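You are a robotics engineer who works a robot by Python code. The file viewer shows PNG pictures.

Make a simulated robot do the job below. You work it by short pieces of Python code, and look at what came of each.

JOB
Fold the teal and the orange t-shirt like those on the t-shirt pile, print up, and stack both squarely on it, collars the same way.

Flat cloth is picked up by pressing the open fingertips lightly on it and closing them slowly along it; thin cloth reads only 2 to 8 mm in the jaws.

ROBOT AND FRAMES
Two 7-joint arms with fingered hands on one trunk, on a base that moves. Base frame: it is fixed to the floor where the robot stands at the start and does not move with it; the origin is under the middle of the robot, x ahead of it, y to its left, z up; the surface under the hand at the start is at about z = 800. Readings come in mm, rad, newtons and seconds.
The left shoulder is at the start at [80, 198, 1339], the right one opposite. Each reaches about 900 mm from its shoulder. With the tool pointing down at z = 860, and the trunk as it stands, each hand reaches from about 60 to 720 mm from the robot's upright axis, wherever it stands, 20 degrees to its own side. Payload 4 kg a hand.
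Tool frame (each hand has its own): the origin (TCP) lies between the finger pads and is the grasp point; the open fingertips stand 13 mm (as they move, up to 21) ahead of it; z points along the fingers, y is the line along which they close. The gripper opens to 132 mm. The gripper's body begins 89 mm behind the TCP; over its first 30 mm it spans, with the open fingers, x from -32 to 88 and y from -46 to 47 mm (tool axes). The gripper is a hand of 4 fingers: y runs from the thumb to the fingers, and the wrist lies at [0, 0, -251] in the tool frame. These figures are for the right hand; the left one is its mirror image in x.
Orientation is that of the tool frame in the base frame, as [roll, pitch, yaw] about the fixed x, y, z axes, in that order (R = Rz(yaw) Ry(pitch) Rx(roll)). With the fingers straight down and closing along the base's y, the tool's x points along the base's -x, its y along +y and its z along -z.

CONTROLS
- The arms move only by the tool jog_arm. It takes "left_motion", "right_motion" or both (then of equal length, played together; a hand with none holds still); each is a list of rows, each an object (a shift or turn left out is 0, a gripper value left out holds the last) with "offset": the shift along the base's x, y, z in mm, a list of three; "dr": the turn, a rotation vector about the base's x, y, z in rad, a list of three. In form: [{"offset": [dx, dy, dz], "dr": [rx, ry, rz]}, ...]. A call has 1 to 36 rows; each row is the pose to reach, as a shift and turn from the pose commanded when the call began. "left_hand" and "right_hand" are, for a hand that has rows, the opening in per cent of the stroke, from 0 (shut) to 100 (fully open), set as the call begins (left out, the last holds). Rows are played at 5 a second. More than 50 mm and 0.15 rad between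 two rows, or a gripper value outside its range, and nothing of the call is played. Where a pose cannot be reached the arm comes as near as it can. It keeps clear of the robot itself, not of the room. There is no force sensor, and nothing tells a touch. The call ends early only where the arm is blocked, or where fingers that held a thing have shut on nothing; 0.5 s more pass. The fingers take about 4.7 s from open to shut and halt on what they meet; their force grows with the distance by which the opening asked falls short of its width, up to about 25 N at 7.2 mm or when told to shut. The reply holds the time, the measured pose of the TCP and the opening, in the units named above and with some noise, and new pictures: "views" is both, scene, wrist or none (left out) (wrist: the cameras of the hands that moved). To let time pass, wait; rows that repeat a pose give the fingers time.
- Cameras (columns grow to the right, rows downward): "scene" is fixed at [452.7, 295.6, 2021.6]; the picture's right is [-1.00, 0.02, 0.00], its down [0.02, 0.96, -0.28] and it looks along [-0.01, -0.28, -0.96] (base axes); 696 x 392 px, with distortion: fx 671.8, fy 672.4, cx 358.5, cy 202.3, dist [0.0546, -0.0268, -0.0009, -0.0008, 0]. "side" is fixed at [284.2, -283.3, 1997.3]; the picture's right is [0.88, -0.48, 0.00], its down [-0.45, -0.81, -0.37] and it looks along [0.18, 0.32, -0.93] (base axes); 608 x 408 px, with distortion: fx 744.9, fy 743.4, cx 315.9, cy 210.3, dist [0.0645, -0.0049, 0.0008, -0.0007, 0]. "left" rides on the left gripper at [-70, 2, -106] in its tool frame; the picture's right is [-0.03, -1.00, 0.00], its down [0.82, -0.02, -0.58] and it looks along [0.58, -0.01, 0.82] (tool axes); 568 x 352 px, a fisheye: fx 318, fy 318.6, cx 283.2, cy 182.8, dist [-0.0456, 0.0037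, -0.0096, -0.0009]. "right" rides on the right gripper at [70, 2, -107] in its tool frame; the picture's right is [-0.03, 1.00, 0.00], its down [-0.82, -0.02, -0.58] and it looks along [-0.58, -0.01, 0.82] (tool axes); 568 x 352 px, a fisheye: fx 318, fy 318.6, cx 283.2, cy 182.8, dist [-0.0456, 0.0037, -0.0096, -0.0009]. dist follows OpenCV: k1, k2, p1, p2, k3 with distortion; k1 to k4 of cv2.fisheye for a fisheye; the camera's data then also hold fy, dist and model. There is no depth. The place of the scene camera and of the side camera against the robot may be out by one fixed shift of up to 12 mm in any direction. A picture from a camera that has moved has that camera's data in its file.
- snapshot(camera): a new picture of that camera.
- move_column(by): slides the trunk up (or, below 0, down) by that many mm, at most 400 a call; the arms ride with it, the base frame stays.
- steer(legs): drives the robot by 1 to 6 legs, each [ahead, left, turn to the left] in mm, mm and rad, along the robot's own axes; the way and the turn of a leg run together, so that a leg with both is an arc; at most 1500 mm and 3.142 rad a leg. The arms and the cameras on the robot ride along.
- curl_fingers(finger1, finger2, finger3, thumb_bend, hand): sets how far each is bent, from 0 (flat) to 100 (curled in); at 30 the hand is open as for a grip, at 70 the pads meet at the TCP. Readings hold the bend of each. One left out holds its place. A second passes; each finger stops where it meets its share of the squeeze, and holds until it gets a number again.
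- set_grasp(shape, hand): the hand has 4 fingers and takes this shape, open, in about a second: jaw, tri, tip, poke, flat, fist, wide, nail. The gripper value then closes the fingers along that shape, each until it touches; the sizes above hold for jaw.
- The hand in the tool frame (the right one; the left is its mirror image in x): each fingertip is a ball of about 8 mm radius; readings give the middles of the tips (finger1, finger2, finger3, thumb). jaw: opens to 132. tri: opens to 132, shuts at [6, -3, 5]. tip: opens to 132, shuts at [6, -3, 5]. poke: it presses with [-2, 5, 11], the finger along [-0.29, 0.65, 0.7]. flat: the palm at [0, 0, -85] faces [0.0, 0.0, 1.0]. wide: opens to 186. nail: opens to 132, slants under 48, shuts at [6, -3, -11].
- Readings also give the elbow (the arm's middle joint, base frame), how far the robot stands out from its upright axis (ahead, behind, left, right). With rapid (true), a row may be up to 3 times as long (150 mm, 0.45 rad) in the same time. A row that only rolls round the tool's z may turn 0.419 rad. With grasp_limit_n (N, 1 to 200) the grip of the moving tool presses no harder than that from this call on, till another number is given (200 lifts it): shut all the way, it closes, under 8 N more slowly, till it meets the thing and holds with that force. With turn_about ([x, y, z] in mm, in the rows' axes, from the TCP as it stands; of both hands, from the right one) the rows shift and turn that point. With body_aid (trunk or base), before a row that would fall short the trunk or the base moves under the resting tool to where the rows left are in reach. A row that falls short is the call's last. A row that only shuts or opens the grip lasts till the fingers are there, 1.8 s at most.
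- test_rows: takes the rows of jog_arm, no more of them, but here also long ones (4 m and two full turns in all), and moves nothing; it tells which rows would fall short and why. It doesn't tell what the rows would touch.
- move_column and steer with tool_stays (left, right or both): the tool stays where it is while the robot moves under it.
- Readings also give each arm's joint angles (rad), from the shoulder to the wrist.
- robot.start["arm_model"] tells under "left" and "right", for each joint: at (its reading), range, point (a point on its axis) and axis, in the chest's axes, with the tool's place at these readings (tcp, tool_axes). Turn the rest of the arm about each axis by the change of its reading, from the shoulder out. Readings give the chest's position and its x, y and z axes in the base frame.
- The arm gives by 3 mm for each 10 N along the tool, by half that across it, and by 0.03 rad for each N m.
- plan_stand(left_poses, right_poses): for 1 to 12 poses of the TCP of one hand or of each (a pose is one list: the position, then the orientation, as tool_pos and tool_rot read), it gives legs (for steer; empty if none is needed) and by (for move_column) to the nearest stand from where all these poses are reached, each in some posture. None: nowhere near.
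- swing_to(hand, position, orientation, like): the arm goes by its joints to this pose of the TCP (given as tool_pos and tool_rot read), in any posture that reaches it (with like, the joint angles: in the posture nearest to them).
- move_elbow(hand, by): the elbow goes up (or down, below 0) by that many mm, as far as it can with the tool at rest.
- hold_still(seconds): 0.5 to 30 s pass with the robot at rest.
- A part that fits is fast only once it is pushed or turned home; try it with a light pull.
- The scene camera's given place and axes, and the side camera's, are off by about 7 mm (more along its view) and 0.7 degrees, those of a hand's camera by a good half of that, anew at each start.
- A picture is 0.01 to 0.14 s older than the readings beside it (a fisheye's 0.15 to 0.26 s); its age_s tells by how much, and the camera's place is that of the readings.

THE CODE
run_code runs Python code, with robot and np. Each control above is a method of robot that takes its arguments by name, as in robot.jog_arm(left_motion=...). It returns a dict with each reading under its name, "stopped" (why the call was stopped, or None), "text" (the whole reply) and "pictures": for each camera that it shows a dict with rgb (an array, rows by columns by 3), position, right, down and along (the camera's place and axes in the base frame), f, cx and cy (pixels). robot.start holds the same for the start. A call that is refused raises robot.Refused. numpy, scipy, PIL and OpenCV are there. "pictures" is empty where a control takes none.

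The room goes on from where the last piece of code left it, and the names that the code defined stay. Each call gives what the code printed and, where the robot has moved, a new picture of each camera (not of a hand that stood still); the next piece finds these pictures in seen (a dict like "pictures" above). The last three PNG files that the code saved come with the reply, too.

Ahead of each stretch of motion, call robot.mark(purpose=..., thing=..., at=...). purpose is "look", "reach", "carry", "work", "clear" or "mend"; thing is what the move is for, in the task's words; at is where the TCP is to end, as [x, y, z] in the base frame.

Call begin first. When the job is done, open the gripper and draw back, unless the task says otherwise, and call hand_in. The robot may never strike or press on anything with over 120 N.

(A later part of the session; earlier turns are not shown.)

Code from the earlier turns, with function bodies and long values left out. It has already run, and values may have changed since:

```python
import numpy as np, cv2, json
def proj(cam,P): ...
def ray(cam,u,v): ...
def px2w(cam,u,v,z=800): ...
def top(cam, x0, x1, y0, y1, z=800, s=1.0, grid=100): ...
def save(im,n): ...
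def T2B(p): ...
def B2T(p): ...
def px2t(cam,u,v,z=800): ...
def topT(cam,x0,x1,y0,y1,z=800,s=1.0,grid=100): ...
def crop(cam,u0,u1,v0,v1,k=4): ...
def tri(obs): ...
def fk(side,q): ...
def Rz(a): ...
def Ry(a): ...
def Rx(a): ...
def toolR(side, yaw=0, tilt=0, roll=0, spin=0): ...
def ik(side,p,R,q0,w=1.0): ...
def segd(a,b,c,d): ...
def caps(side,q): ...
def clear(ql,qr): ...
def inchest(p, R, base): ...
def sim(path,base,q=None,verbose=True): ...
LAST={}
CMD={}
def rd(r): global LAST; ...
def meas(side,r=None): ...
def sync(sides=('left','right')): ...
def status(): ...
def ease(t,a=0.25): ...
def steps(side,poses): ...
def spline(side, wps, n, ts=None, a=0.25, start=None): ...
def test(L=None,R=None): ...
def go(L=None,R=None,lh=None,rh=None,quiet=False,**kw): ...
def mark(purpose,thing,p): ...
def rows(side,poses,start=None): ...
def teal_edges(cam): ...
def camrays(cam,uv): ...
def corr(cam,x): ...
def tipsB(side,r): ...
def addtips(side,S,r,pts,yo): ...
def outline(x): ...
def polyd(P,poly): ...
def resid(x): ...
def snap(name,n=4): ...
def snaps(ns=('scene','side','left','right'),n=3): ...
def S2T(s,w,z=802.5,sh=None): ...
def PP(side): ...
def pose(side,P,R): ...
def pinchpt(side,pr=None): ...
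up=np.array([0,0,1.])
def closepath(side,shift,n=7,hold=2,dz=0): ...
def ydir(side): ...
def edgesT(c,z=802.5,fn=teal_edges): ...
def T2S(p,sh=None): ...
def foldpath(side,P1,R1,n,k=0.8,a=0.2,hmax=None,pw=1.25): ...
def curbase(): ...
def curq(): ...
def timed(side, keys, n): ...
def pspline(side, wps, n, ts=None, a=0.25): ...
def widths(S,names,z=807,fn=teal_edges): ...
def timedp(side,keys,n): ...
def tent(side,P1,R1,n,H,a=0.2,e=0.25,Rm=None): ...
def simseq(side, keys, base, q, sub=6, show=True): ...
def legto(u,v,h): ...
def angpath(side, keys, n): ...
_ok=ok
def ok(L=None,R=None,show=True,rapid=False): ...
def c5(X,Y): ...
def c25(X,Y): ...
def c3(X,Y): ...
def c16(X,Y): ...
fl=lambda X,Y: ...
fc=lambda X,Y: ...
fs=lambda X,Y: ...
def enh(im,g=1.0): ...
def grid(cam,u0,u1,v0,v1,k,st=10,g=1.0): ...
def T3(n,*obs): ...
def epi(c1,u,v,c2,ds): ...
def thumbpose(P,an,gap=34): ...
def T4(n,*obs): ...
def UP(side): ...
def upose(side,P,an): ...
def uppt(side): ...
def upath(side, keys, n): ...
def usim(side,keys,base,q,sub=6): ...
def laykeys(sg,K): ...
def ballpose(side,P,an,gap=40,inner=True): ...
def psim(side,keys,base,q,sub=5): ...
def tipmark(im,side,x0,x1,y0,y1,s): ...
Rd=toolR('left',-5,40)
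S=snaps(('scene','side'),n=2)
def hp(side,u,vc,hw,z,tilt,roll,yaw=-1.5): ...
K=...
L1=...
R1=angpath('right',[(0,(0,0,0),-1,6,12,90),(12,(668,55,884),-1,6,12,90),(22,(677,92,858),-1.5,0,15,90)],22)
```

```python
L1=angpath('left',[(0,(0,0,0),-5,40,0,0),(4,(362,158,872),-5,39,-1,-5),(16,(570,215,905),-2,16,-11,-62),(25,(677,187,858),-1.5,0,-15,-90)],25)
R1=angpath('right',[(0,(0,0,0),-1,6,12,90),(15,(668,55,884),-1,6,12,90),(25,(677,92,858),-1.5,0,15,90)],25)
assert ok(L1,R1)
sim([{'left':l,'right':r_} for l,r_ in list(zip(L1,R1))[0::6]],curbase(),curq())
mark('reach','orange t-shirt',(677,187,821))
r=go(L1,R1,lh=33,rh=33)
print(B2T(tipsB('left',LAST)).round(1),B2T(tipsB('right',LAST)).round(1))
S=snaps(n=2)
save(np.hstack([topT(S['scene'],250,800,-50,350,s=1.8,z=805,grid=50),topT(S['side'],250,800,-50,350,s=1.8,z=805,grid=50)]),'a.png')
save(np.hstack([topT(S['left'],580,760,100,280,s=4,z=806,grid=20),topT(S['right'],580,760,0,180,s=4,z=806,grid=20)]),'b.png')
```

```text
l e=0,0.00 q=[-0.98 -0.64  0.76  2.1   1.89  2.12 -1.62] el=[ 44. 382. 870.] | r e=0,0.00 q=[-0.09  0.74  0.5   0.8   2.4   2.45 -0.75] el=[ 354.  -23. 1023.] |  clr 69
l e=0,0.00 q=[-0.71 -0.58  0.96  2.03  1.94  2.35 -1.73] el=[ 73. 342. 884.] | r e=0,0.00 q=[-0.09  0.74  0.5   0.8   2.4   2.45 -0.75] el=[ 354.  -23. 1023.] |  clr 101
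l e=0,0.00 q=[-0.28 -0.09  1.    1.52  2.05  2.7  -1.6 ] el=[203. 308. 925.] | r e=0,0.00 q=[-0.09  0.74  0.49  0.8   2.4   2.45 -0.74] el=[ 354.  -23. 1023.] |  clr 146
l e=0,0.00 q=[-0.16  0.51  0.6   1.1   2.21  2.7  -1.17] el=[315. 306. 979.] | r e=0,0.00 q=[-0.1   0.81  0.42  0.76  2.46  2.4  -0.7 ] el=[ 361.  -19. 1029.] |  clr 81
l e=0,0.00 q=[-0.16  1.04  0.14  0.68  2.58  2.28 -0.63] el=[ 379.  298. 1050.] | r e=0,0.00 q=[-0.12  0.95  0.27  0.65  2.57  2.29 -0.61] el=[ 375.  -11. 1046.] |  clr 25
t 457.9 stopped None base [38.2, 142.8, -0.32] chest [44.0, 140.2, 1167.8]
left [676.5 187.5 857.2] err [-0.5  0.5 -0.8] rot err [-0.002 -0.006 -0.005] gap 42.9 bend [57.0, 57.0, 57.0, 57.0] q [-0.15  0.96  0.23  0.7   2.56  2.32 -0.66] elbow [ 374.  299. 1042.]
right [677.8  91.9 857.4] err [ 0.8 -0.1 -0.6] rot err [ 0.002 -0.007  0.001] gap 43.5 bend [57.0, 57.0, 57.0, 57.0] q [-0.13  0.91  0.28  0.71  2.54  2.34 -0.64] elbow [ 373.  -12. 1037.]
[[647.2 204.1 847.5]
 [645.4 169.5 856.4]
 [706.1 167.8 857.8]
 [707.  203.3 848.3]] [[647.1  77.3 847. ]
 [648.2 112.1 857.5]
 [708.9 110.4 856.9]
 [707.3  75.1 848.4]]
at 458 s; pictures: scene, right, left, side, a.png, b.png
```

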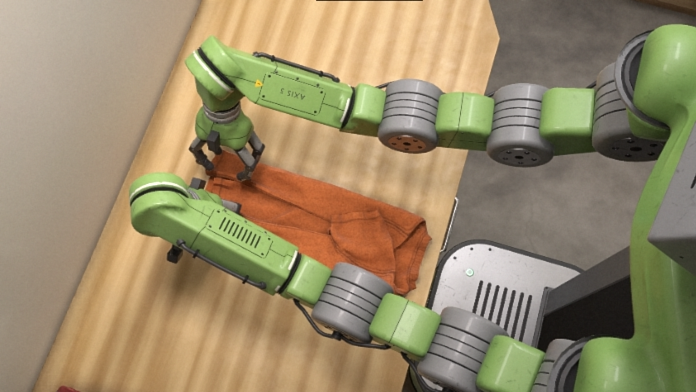

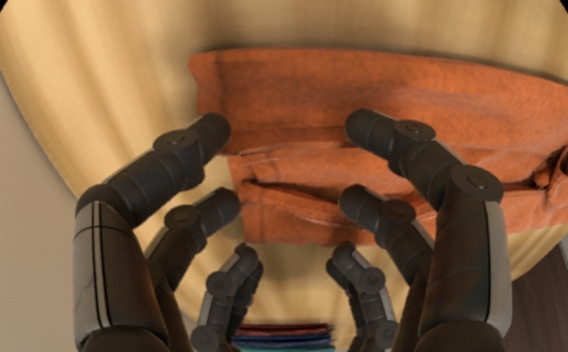

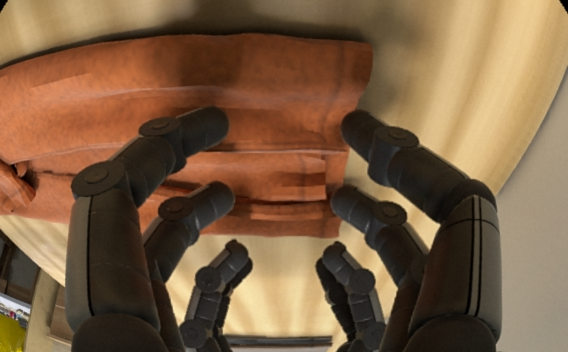

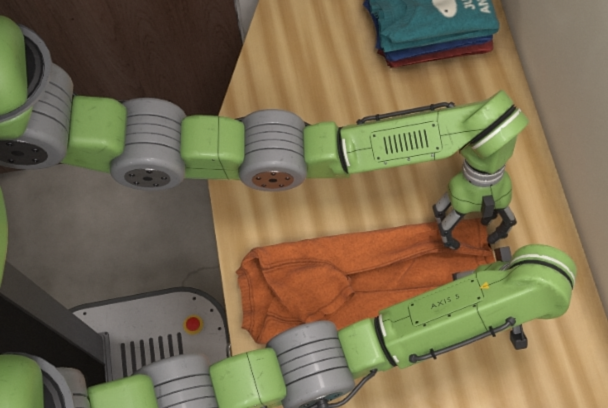

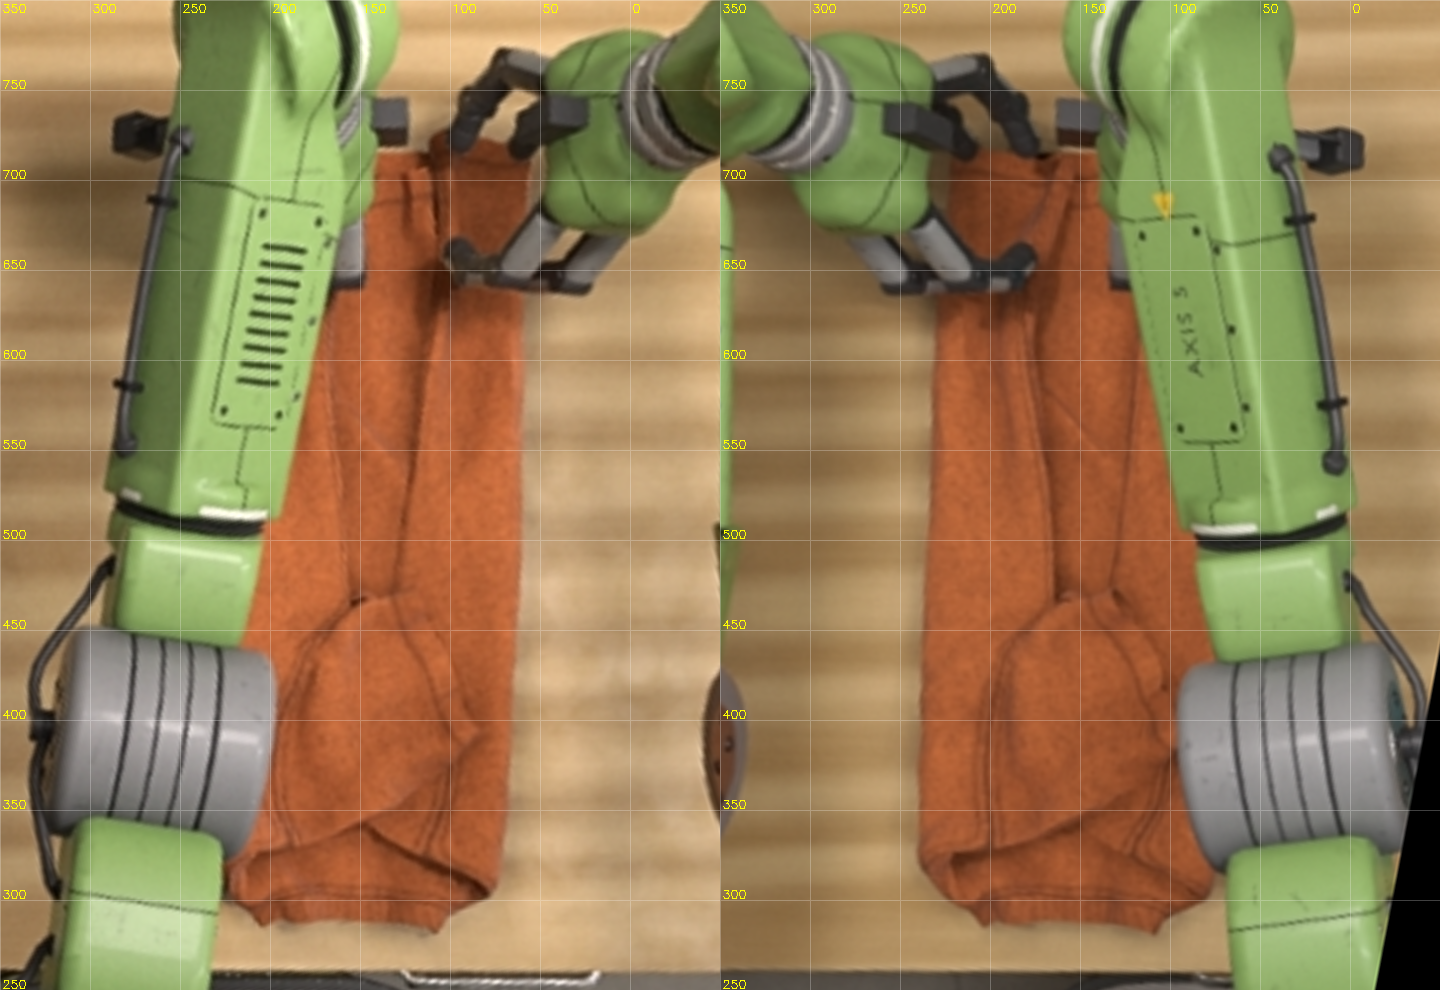

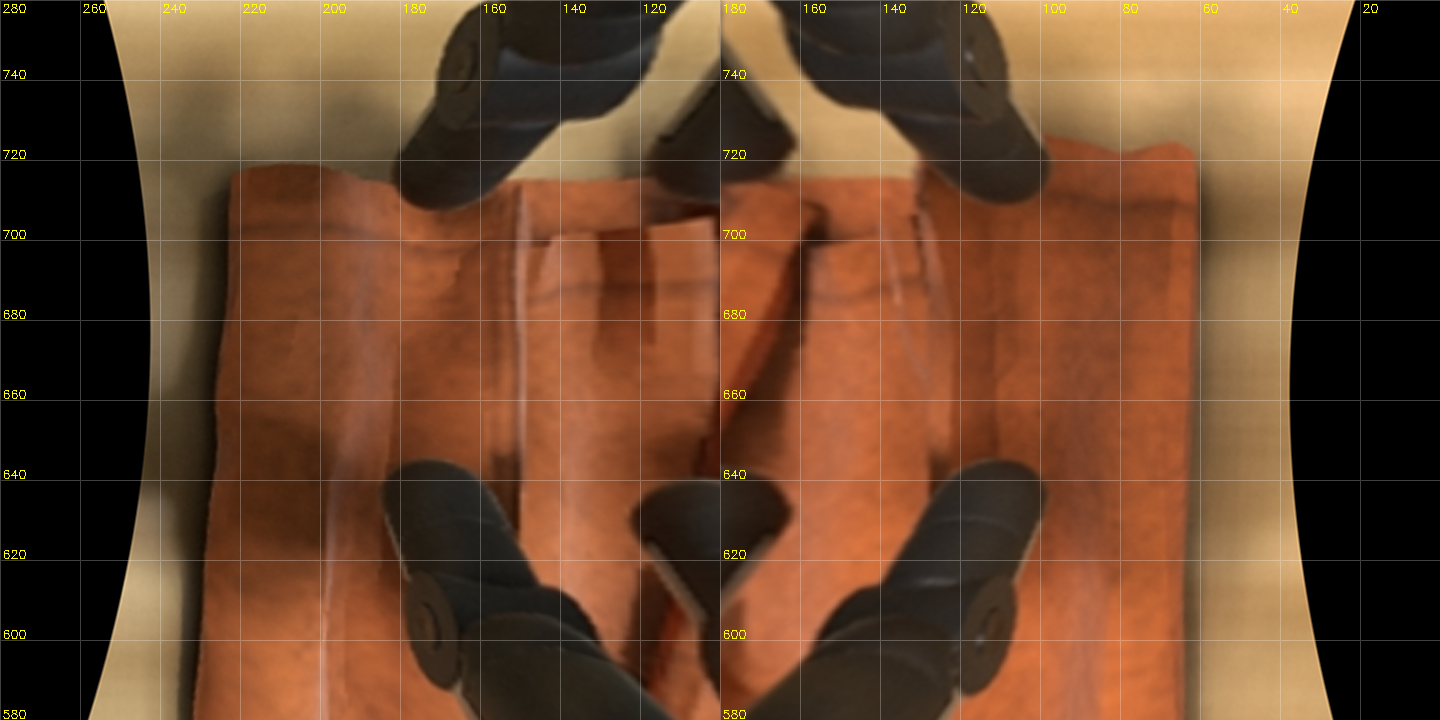

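```python
L1=spline('left',[((678,189,821),CMD['left'][1])],6,a=0.3); R1=spline('right',[((678,94,821),CMD['right'][1])],6,a=0.3)
assert ok(L1,R1)
r=go(L1,R1,quiet=True)
print(B2T(tipsB('left',LAST)).round(1),B2T(tipsB('right',LAST)).round(1))
L1=closepath('left',[-17,0.5,0],n=8,hold=2); R1=closepath('right',[-17,0.5,0],n=8,hold=2)
assert ok(L1,R1)
r=go(L1,R1,lh=0,rh=0)
print(r['left_fingertips'],r['right_fingertips'])
S=snaps(n=2)
save(np.hstack([crop(S['left'],140,430,20,330,3),crop(S['right'],140,430,20,330,3)]),'a.png')
```

```text
[[649.3 205.4 814.1]
 [646.5 170.7 822.6]
 [707.2 169.7 824. ]
 [707.6 205.2 814.5]] [[647.   79.2 812.4]
 [648.  114.  822.7]
 [708.7 112.4 822.2]
 [707.2  77.1 813.7]]
t 462.1 stopped None base [38.1, 142.8, -0.32] chest [42.9, 140.6, 1167.8]
left [661.1 189.3 823.5] err [ 0.1 -0.2  2.5] rot err [-0.002 -0.008  0.003] gap 0.0 bend [68.0, 71.0, 69.0, 70.0] q [-0.16  0.84  0.25  0.79  2.57  2.3  -0.64] elbow [ 359.  301. 1010.]
right [660.5  94.3 822.9] err [-0.5 -0.2  1.9] rot err [ 0.    -0.008  0.003] gap 0.0 bend [68.0, 70.0, 69.0, 70.0] q [-0.13  0.79  0.3   0.8   2.56  2.31 -0.61] elbow [ 356.  -11. 1005.]
[[-18.4, 11.0, 3.8], [18.1, 6.0, 5.6], [17.8, -8.9, 6.1], [-18.1, -6.0, 5.3]] [[17.7, 11.1, 6.3], [-18.9, 7.0, 6.5], [-18.4, -7.9, 6.6], [18.0, -6.6, 5.1]]
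at 462 s; pictures: scene, right, left, side, a.png
```

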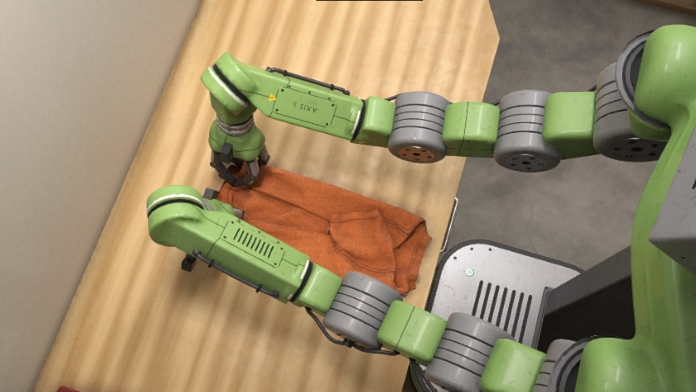

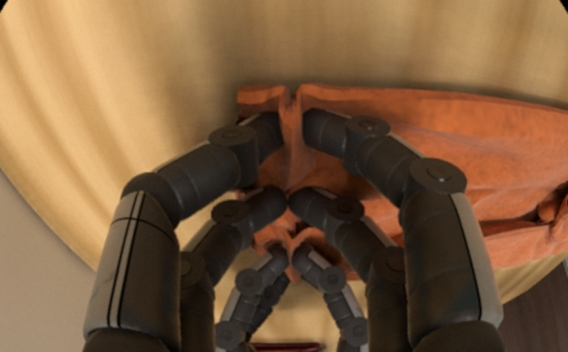

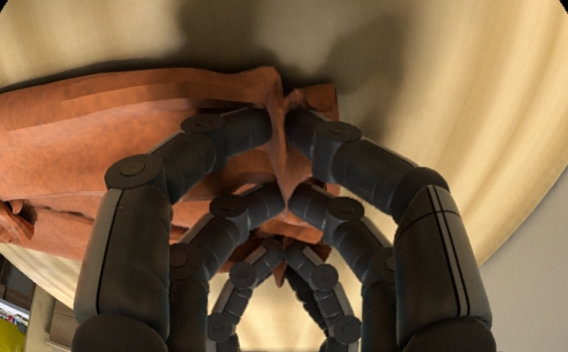

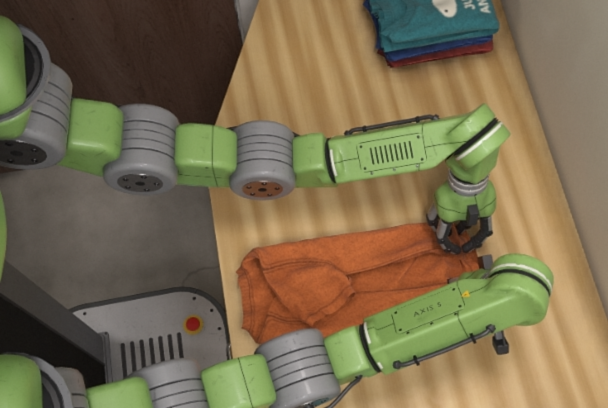

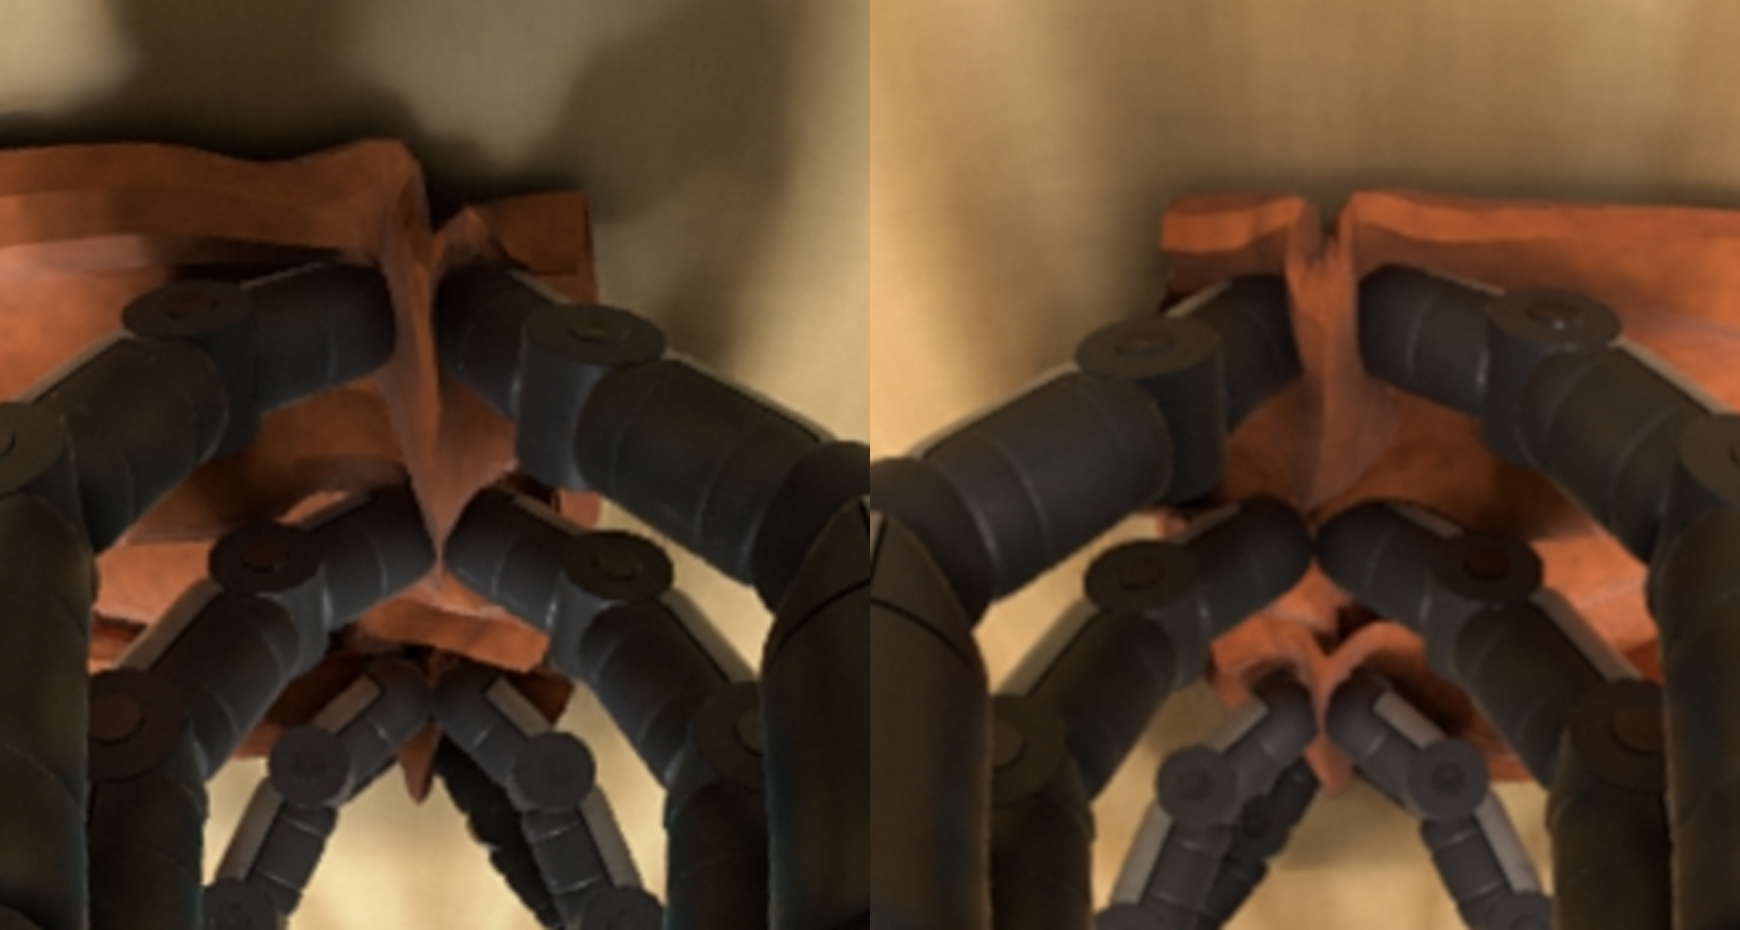

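```python
def tentp(side):
    sg=1 if side=='left' else -1
    P0=CMD[side][0]; P1=np.array([366,152.5+sg*47.5,845.]); n=24; e=0.25; H=112
    out=[]
    for t in np.clip(ease(np.arange(1,n+1)/n,0.2),0,1):
        x=2*t-1; h=H*(np.sqrt(1+e*e)-np.sqrt(x*x+e*e))/(np.sqrt(1+e*e)-e)
        tilt=np.interp(t,[0,.5,.85,1],[0,28,34,30])
        out.append((P0+(P1-P0)*t+up*h,toolR(side,-1.5,tilt,-sg*15,-sg*90)))
    return out
L1,R1=tentp('left'),tentp('right')
assert ok(L1,R1)
sim([{'left':l,'right':r_} for l,r_ in list(zip(L1,R1))[3::5]],curbase(),curq())
mark('work','orange t-shirt',L1[-1][0])
r=go(L1,R1)
S=snaps(n=2)
save(np.hstack([topT(S['scene'],230,600,0,300,s=2.5,z=812,grid=50),topT(S['side'],230,600,0,300,s=2.5,z=812,grid=50)]),'a.png')
save(np.vstack([crop(S['left'],0,568,0,352,2),crop(S['right'],0,568,0,352,2)]),'b.png')
```

```text
l e=0,0.00 q=[-0.17  0.64  0.43  0.97  2.46  2.45 -0.69] el=[331. 303. 984.] | r e=0,0.00 q=[-0.14  0.6   0.47  0.97  2.45  2.45 -0.66] el=[328. -11. 981.] |  clr 25
l e=0,0.00 q=[-0.22  0.14  0.9   1.36  2.2   2.69 -0.79] el=[251. 306. 948.] | r e=0,0.00 q=[-0.21  0.11  0.93  1.36  2.19  2.68 -0.74] el=[249. -11. 947.] |  clr 25
l e=0,0.00 q=[-0.3  -0.2   0.97  1.8   2.1   2.68 -0.72] el=[175. 313. 909.] | r e=0,0.00 q=[-0.32 -0.22  0.99  1.8   2.07  2.66 -0.66] el=[172. -15. 910.] |  clr 25
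l e=0,0.00 q=[-0.42 -0.43  0.67  2.25  2.25  2.35 -0.41] el=[ 73. 344. 861.] | r e=0,0.00 q=[-0.48 -0.45  0.69  2.23  2.19  2.34 -0.33] el=[ 74. -48. 863.] |  clr 25
l e=0,0.00 q=[-0.46 -0.53  0.57  2.35  2.31  2.28 -0.33] el=[ 32. 364. 857.] | r e=0,0.00 q=[-0.54 -0.53  0.59  2.32  2.23  2.28 -0.23] el=[ 37. -70. 858.] |  clr 25
t 468.1 stopped None base [38.2, 142.8, -0.32] chest [40.3, 141.6, 1172.2]
left [365.4 200.5 845.3] err [-0.6  0.5  0.3] rot err [-0.003 -0.009  0.001] gap 0.0 bend [69.0, 71.0, 69.0, 70.0] q [-0.47 -0.44  0.4   2.45  2.29  2.3  -0.33] elbow [ 33. 364. 851.]
right [365.9 105.3 844.6] err [-0.1  0.3 -0.4] rot err [ 0.002 -0.002  0.002] gap 0.0 bend [69.0, 70.0, 69.0, 70.0] q [-0.55 -0.54  0.57  2.34  2.25  2.25 -0.2 ] elbow [ 35. -74. 861.]
at 468 s; pictures: scene, right, left, side, a.png, b.png
```

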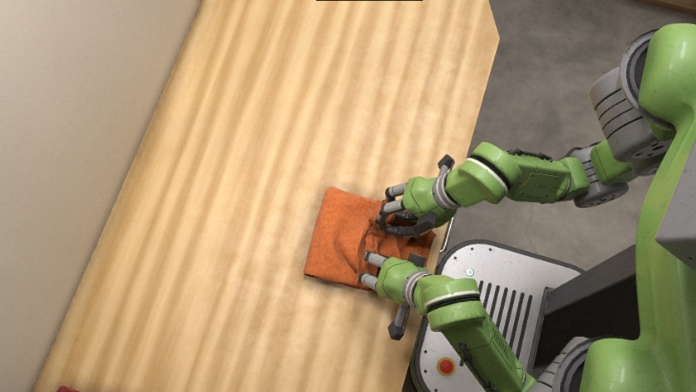

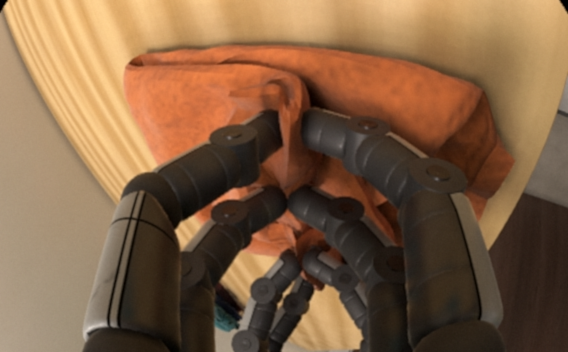

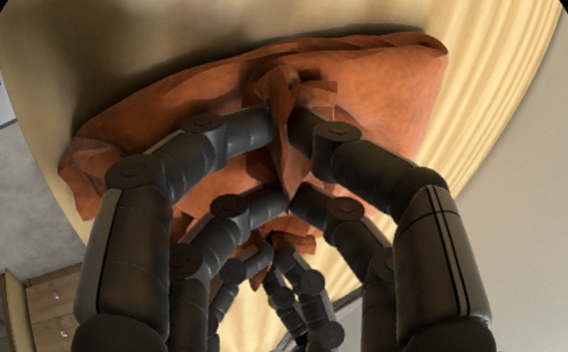

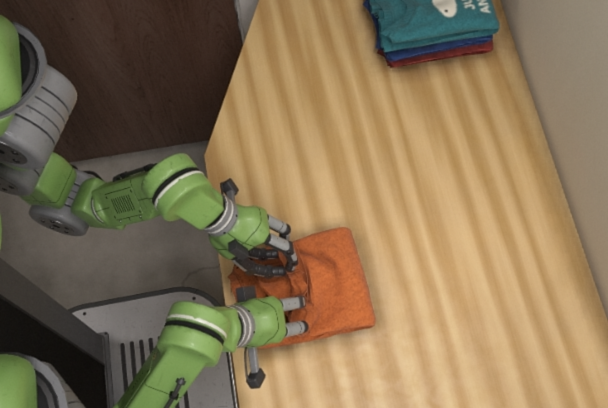

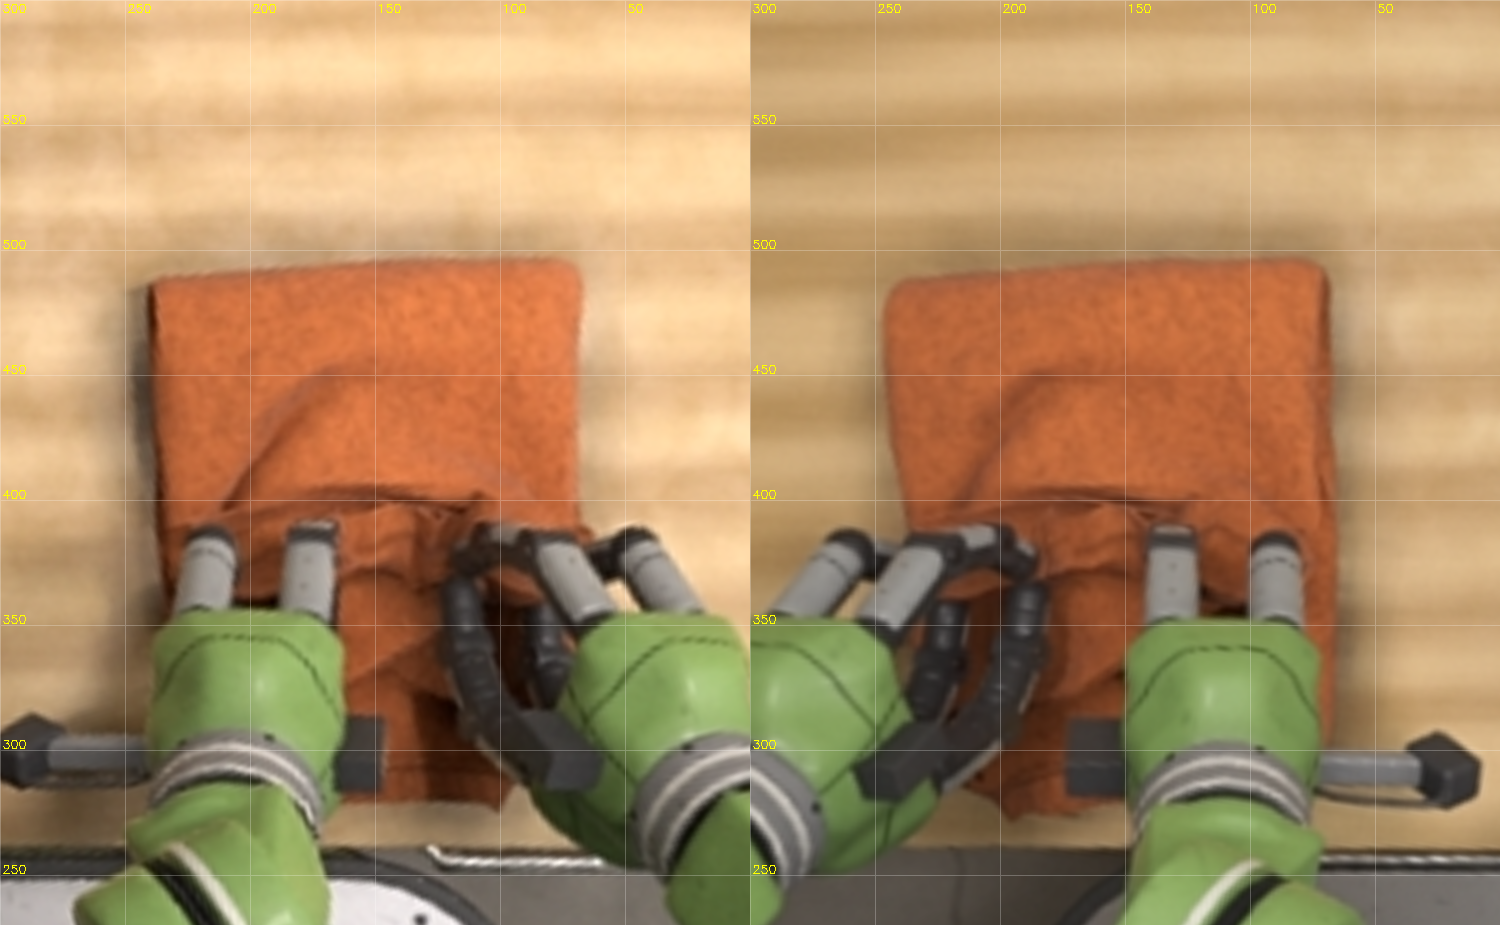

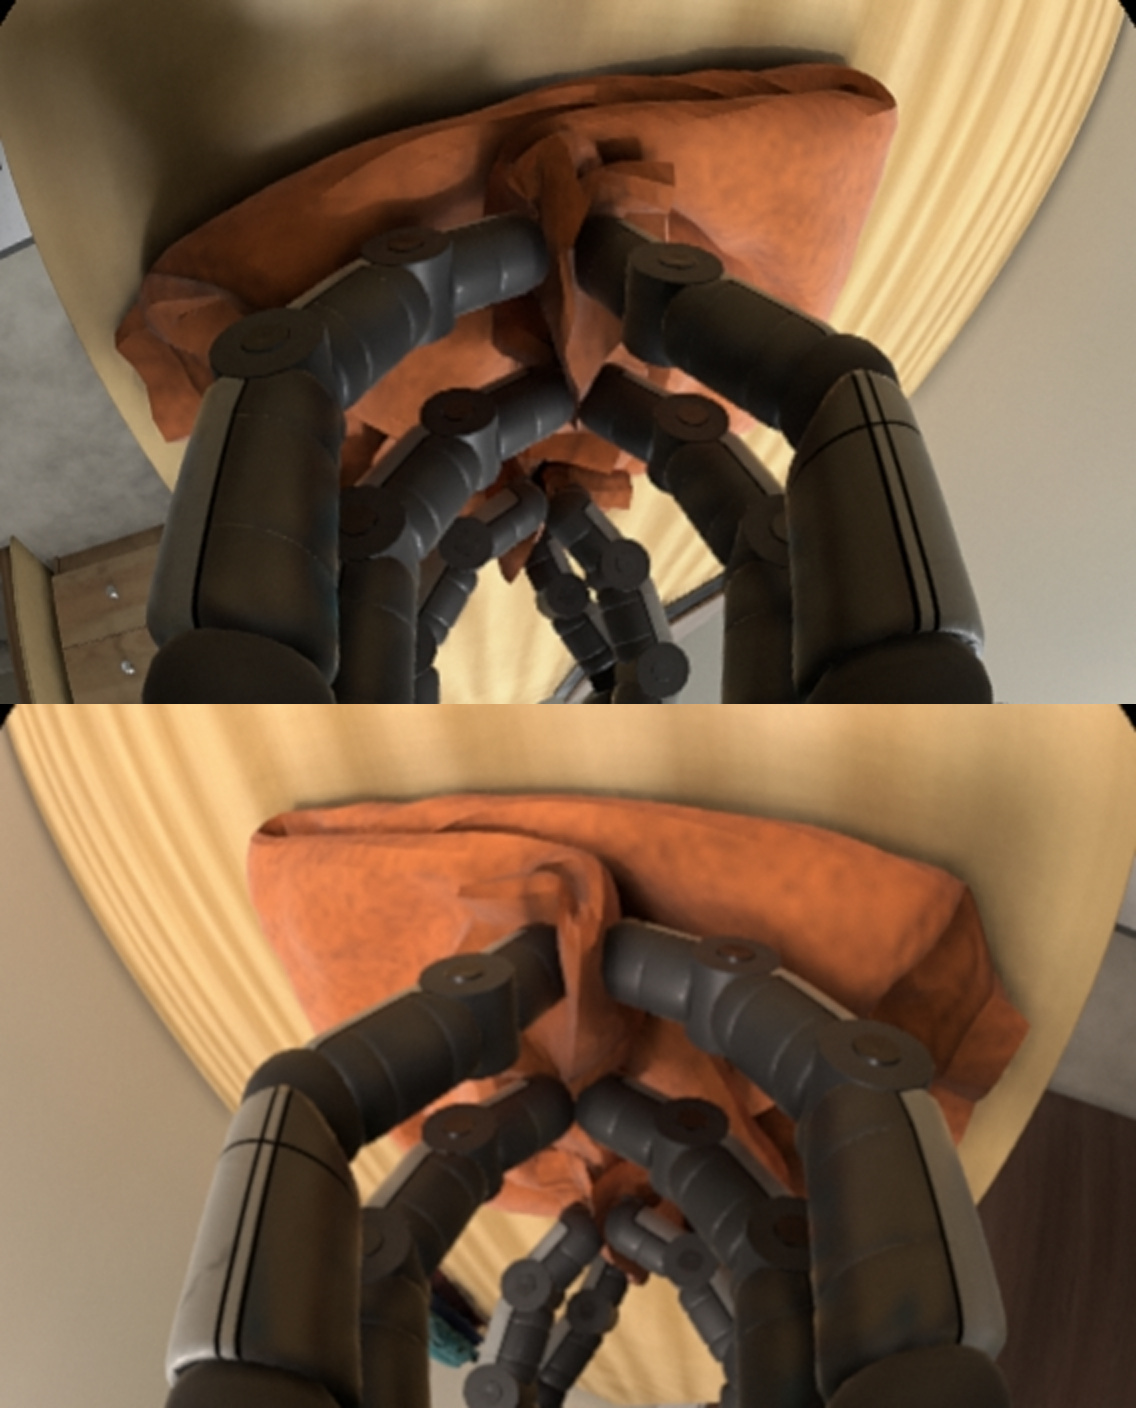

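```python
R1=spline('right',[(CMD['right'][0]+[-13,0,-1],CMD['right'][1])],3,a=0.3)
assert ok(None,R1); r=go(None,R1,quiet=True)
def rel(side):
    sg=1 if side=='left' else -1; p=CMD[side][0]
    return angpath(side,[(0,p,-1.5,30,-sg*15,-sg*90),(3,p+[-5,0,4],-1.5,28,-sg*15,-sg*90),(9,p+[-22,0,11],-1.5,22,-sg*15,-sg*90)],10)
L1,R1=rel('left'),rel('right')
assert ok(L1,R1)
mark('clear','orange t-shirt',L1[-1][0])
r=go(L1,R1,lh=38,rh=38)
S=snaps(n=2)
save(np.hstack([topT(S['scene'],230,600,0,300,s=2.5,z=812,grid=50),topT(S['side'],230,600,0,300,s=2.5,z=812,grid=50)]),'a.png')
save(np.vstack([crop(S['left'],0,568,0,352,2),crop(S['right'],0,568,0,352,2)]),'b.png')
```

```text
t 472.2 stopped None base [38.2, 142.8, -0.32] chest [40.1, 141.6, 1174.7]
left [344.1 199.9 856.2] err [ 0.1 -0.1  0.2] rot err [-0.005 -0.006  0.   ] gap 51.9 bend [55.0, 55.0, 55.0, 54.0] q [-0.43 -0.52  0.66  2.32  2.13  2.63 -0.59] elbow [ 47. 356. 868.]
right [330.7 105.2 855.1] err [-0.3  0.2  0.1] rot err [-0.004 -0.003 -0.002] gap 50.7 bend [55.0, 55.0, 55.0, 55.0] q [-0.55 -0.65  0.78  2.27  2.13  2.52 -0.38] elbow [ 36. -73. 879.]
at 472 s; pictures: scene, right, left, side, a.png, b.png
```

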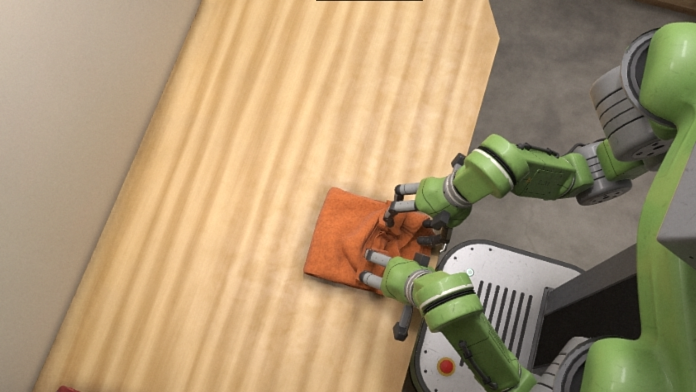

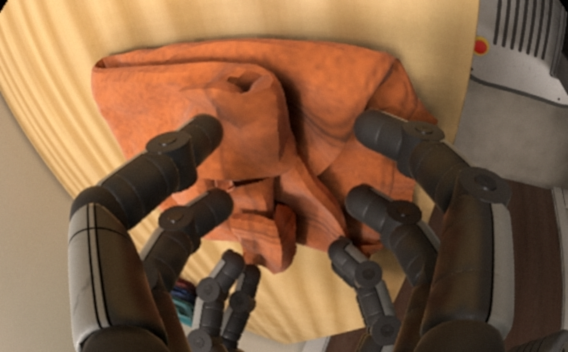

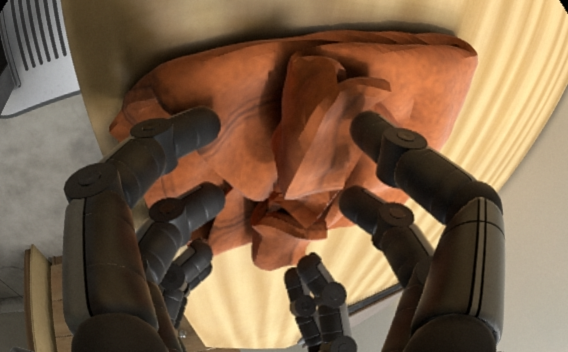

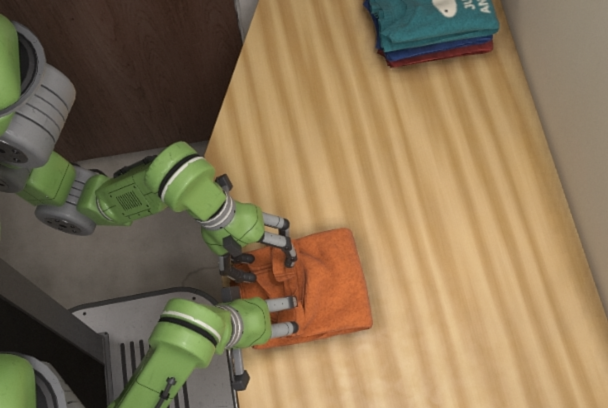

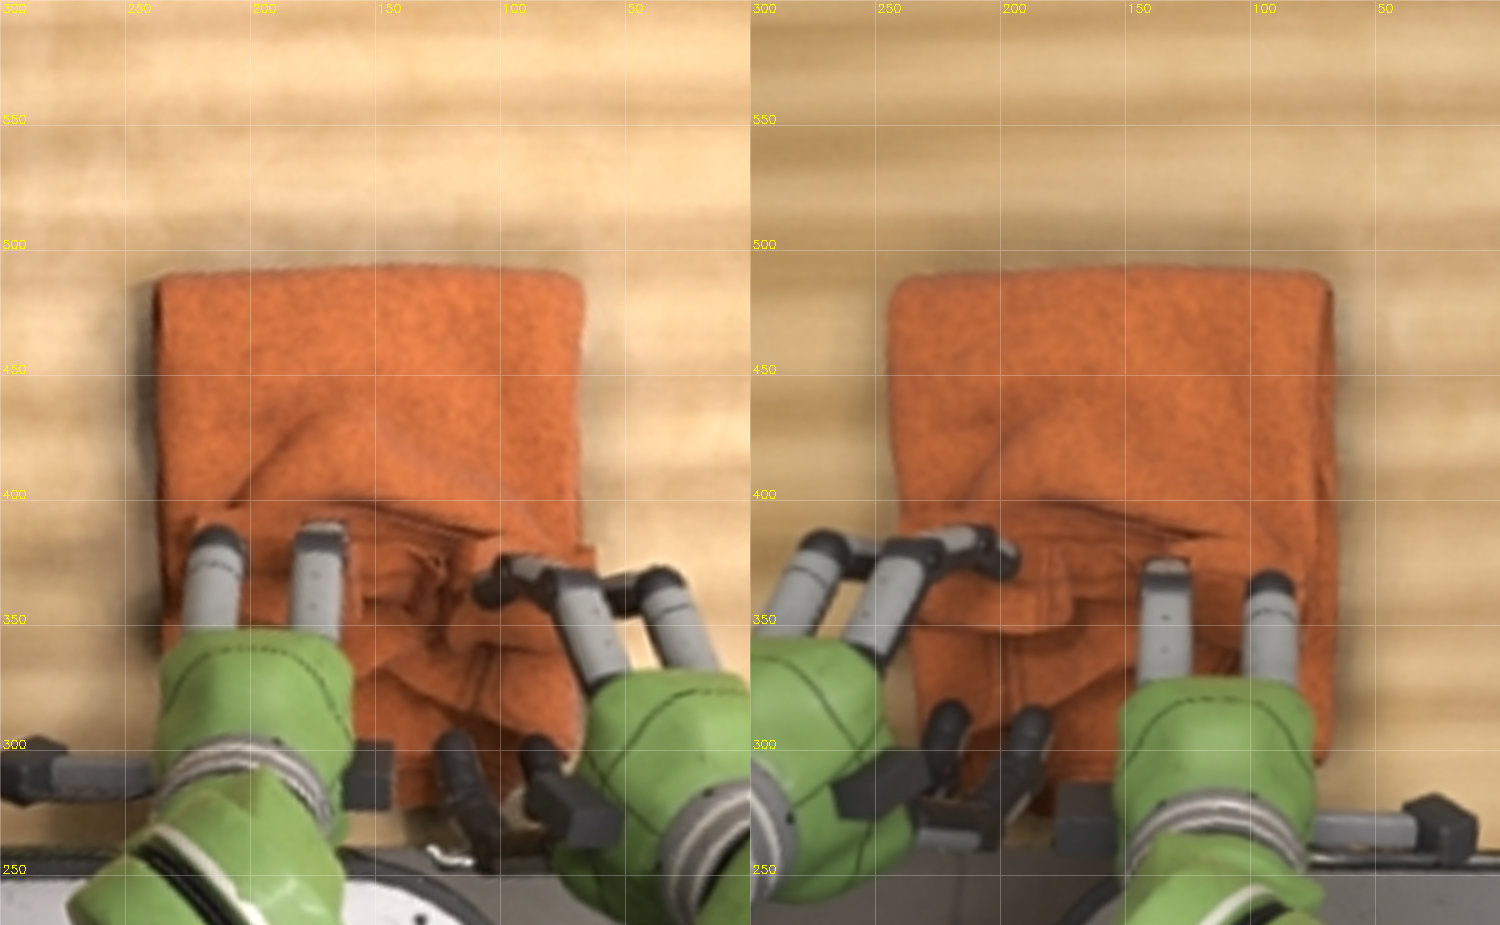

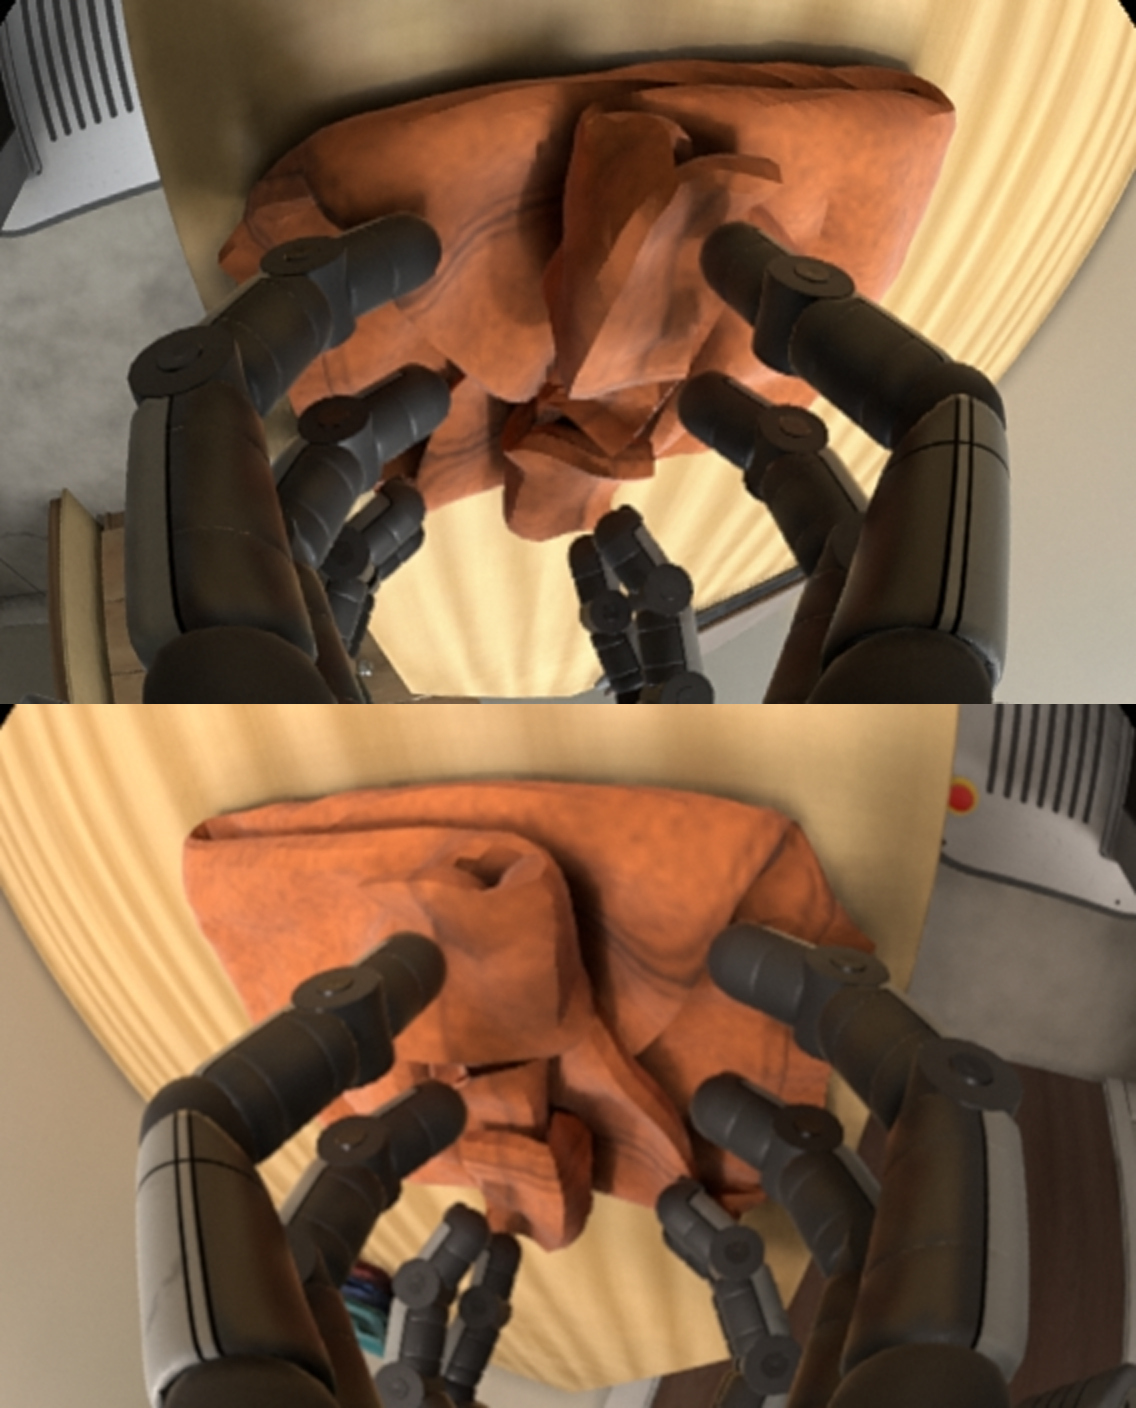

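```python
S=snaps(n=4)
save(np.hstack([grid(S['scene'],330,440,180,310,7),grid(S['side'],230,340,230,360,7)]),'a.png')
save(np.hstack([grid(S['left'],230,430,20,280,4),grid(S['right'],150,350,30,290,4)]),'b.png')
print(B2T(tipsB('left',LAST)).round(),B2T(tipsB('right',LAST)).round())
```

```text
[[316. 213. 835.]
 [314. 178. 844.]
 [376. 184. 868.]
 [377. 219. 859.]] [[302.  93. 833.]
 [303. 128. 843.]
 [364. 119. 867.]
 [363.  84. 858.]]
at 472 s; pictures: a.png, b.png
```

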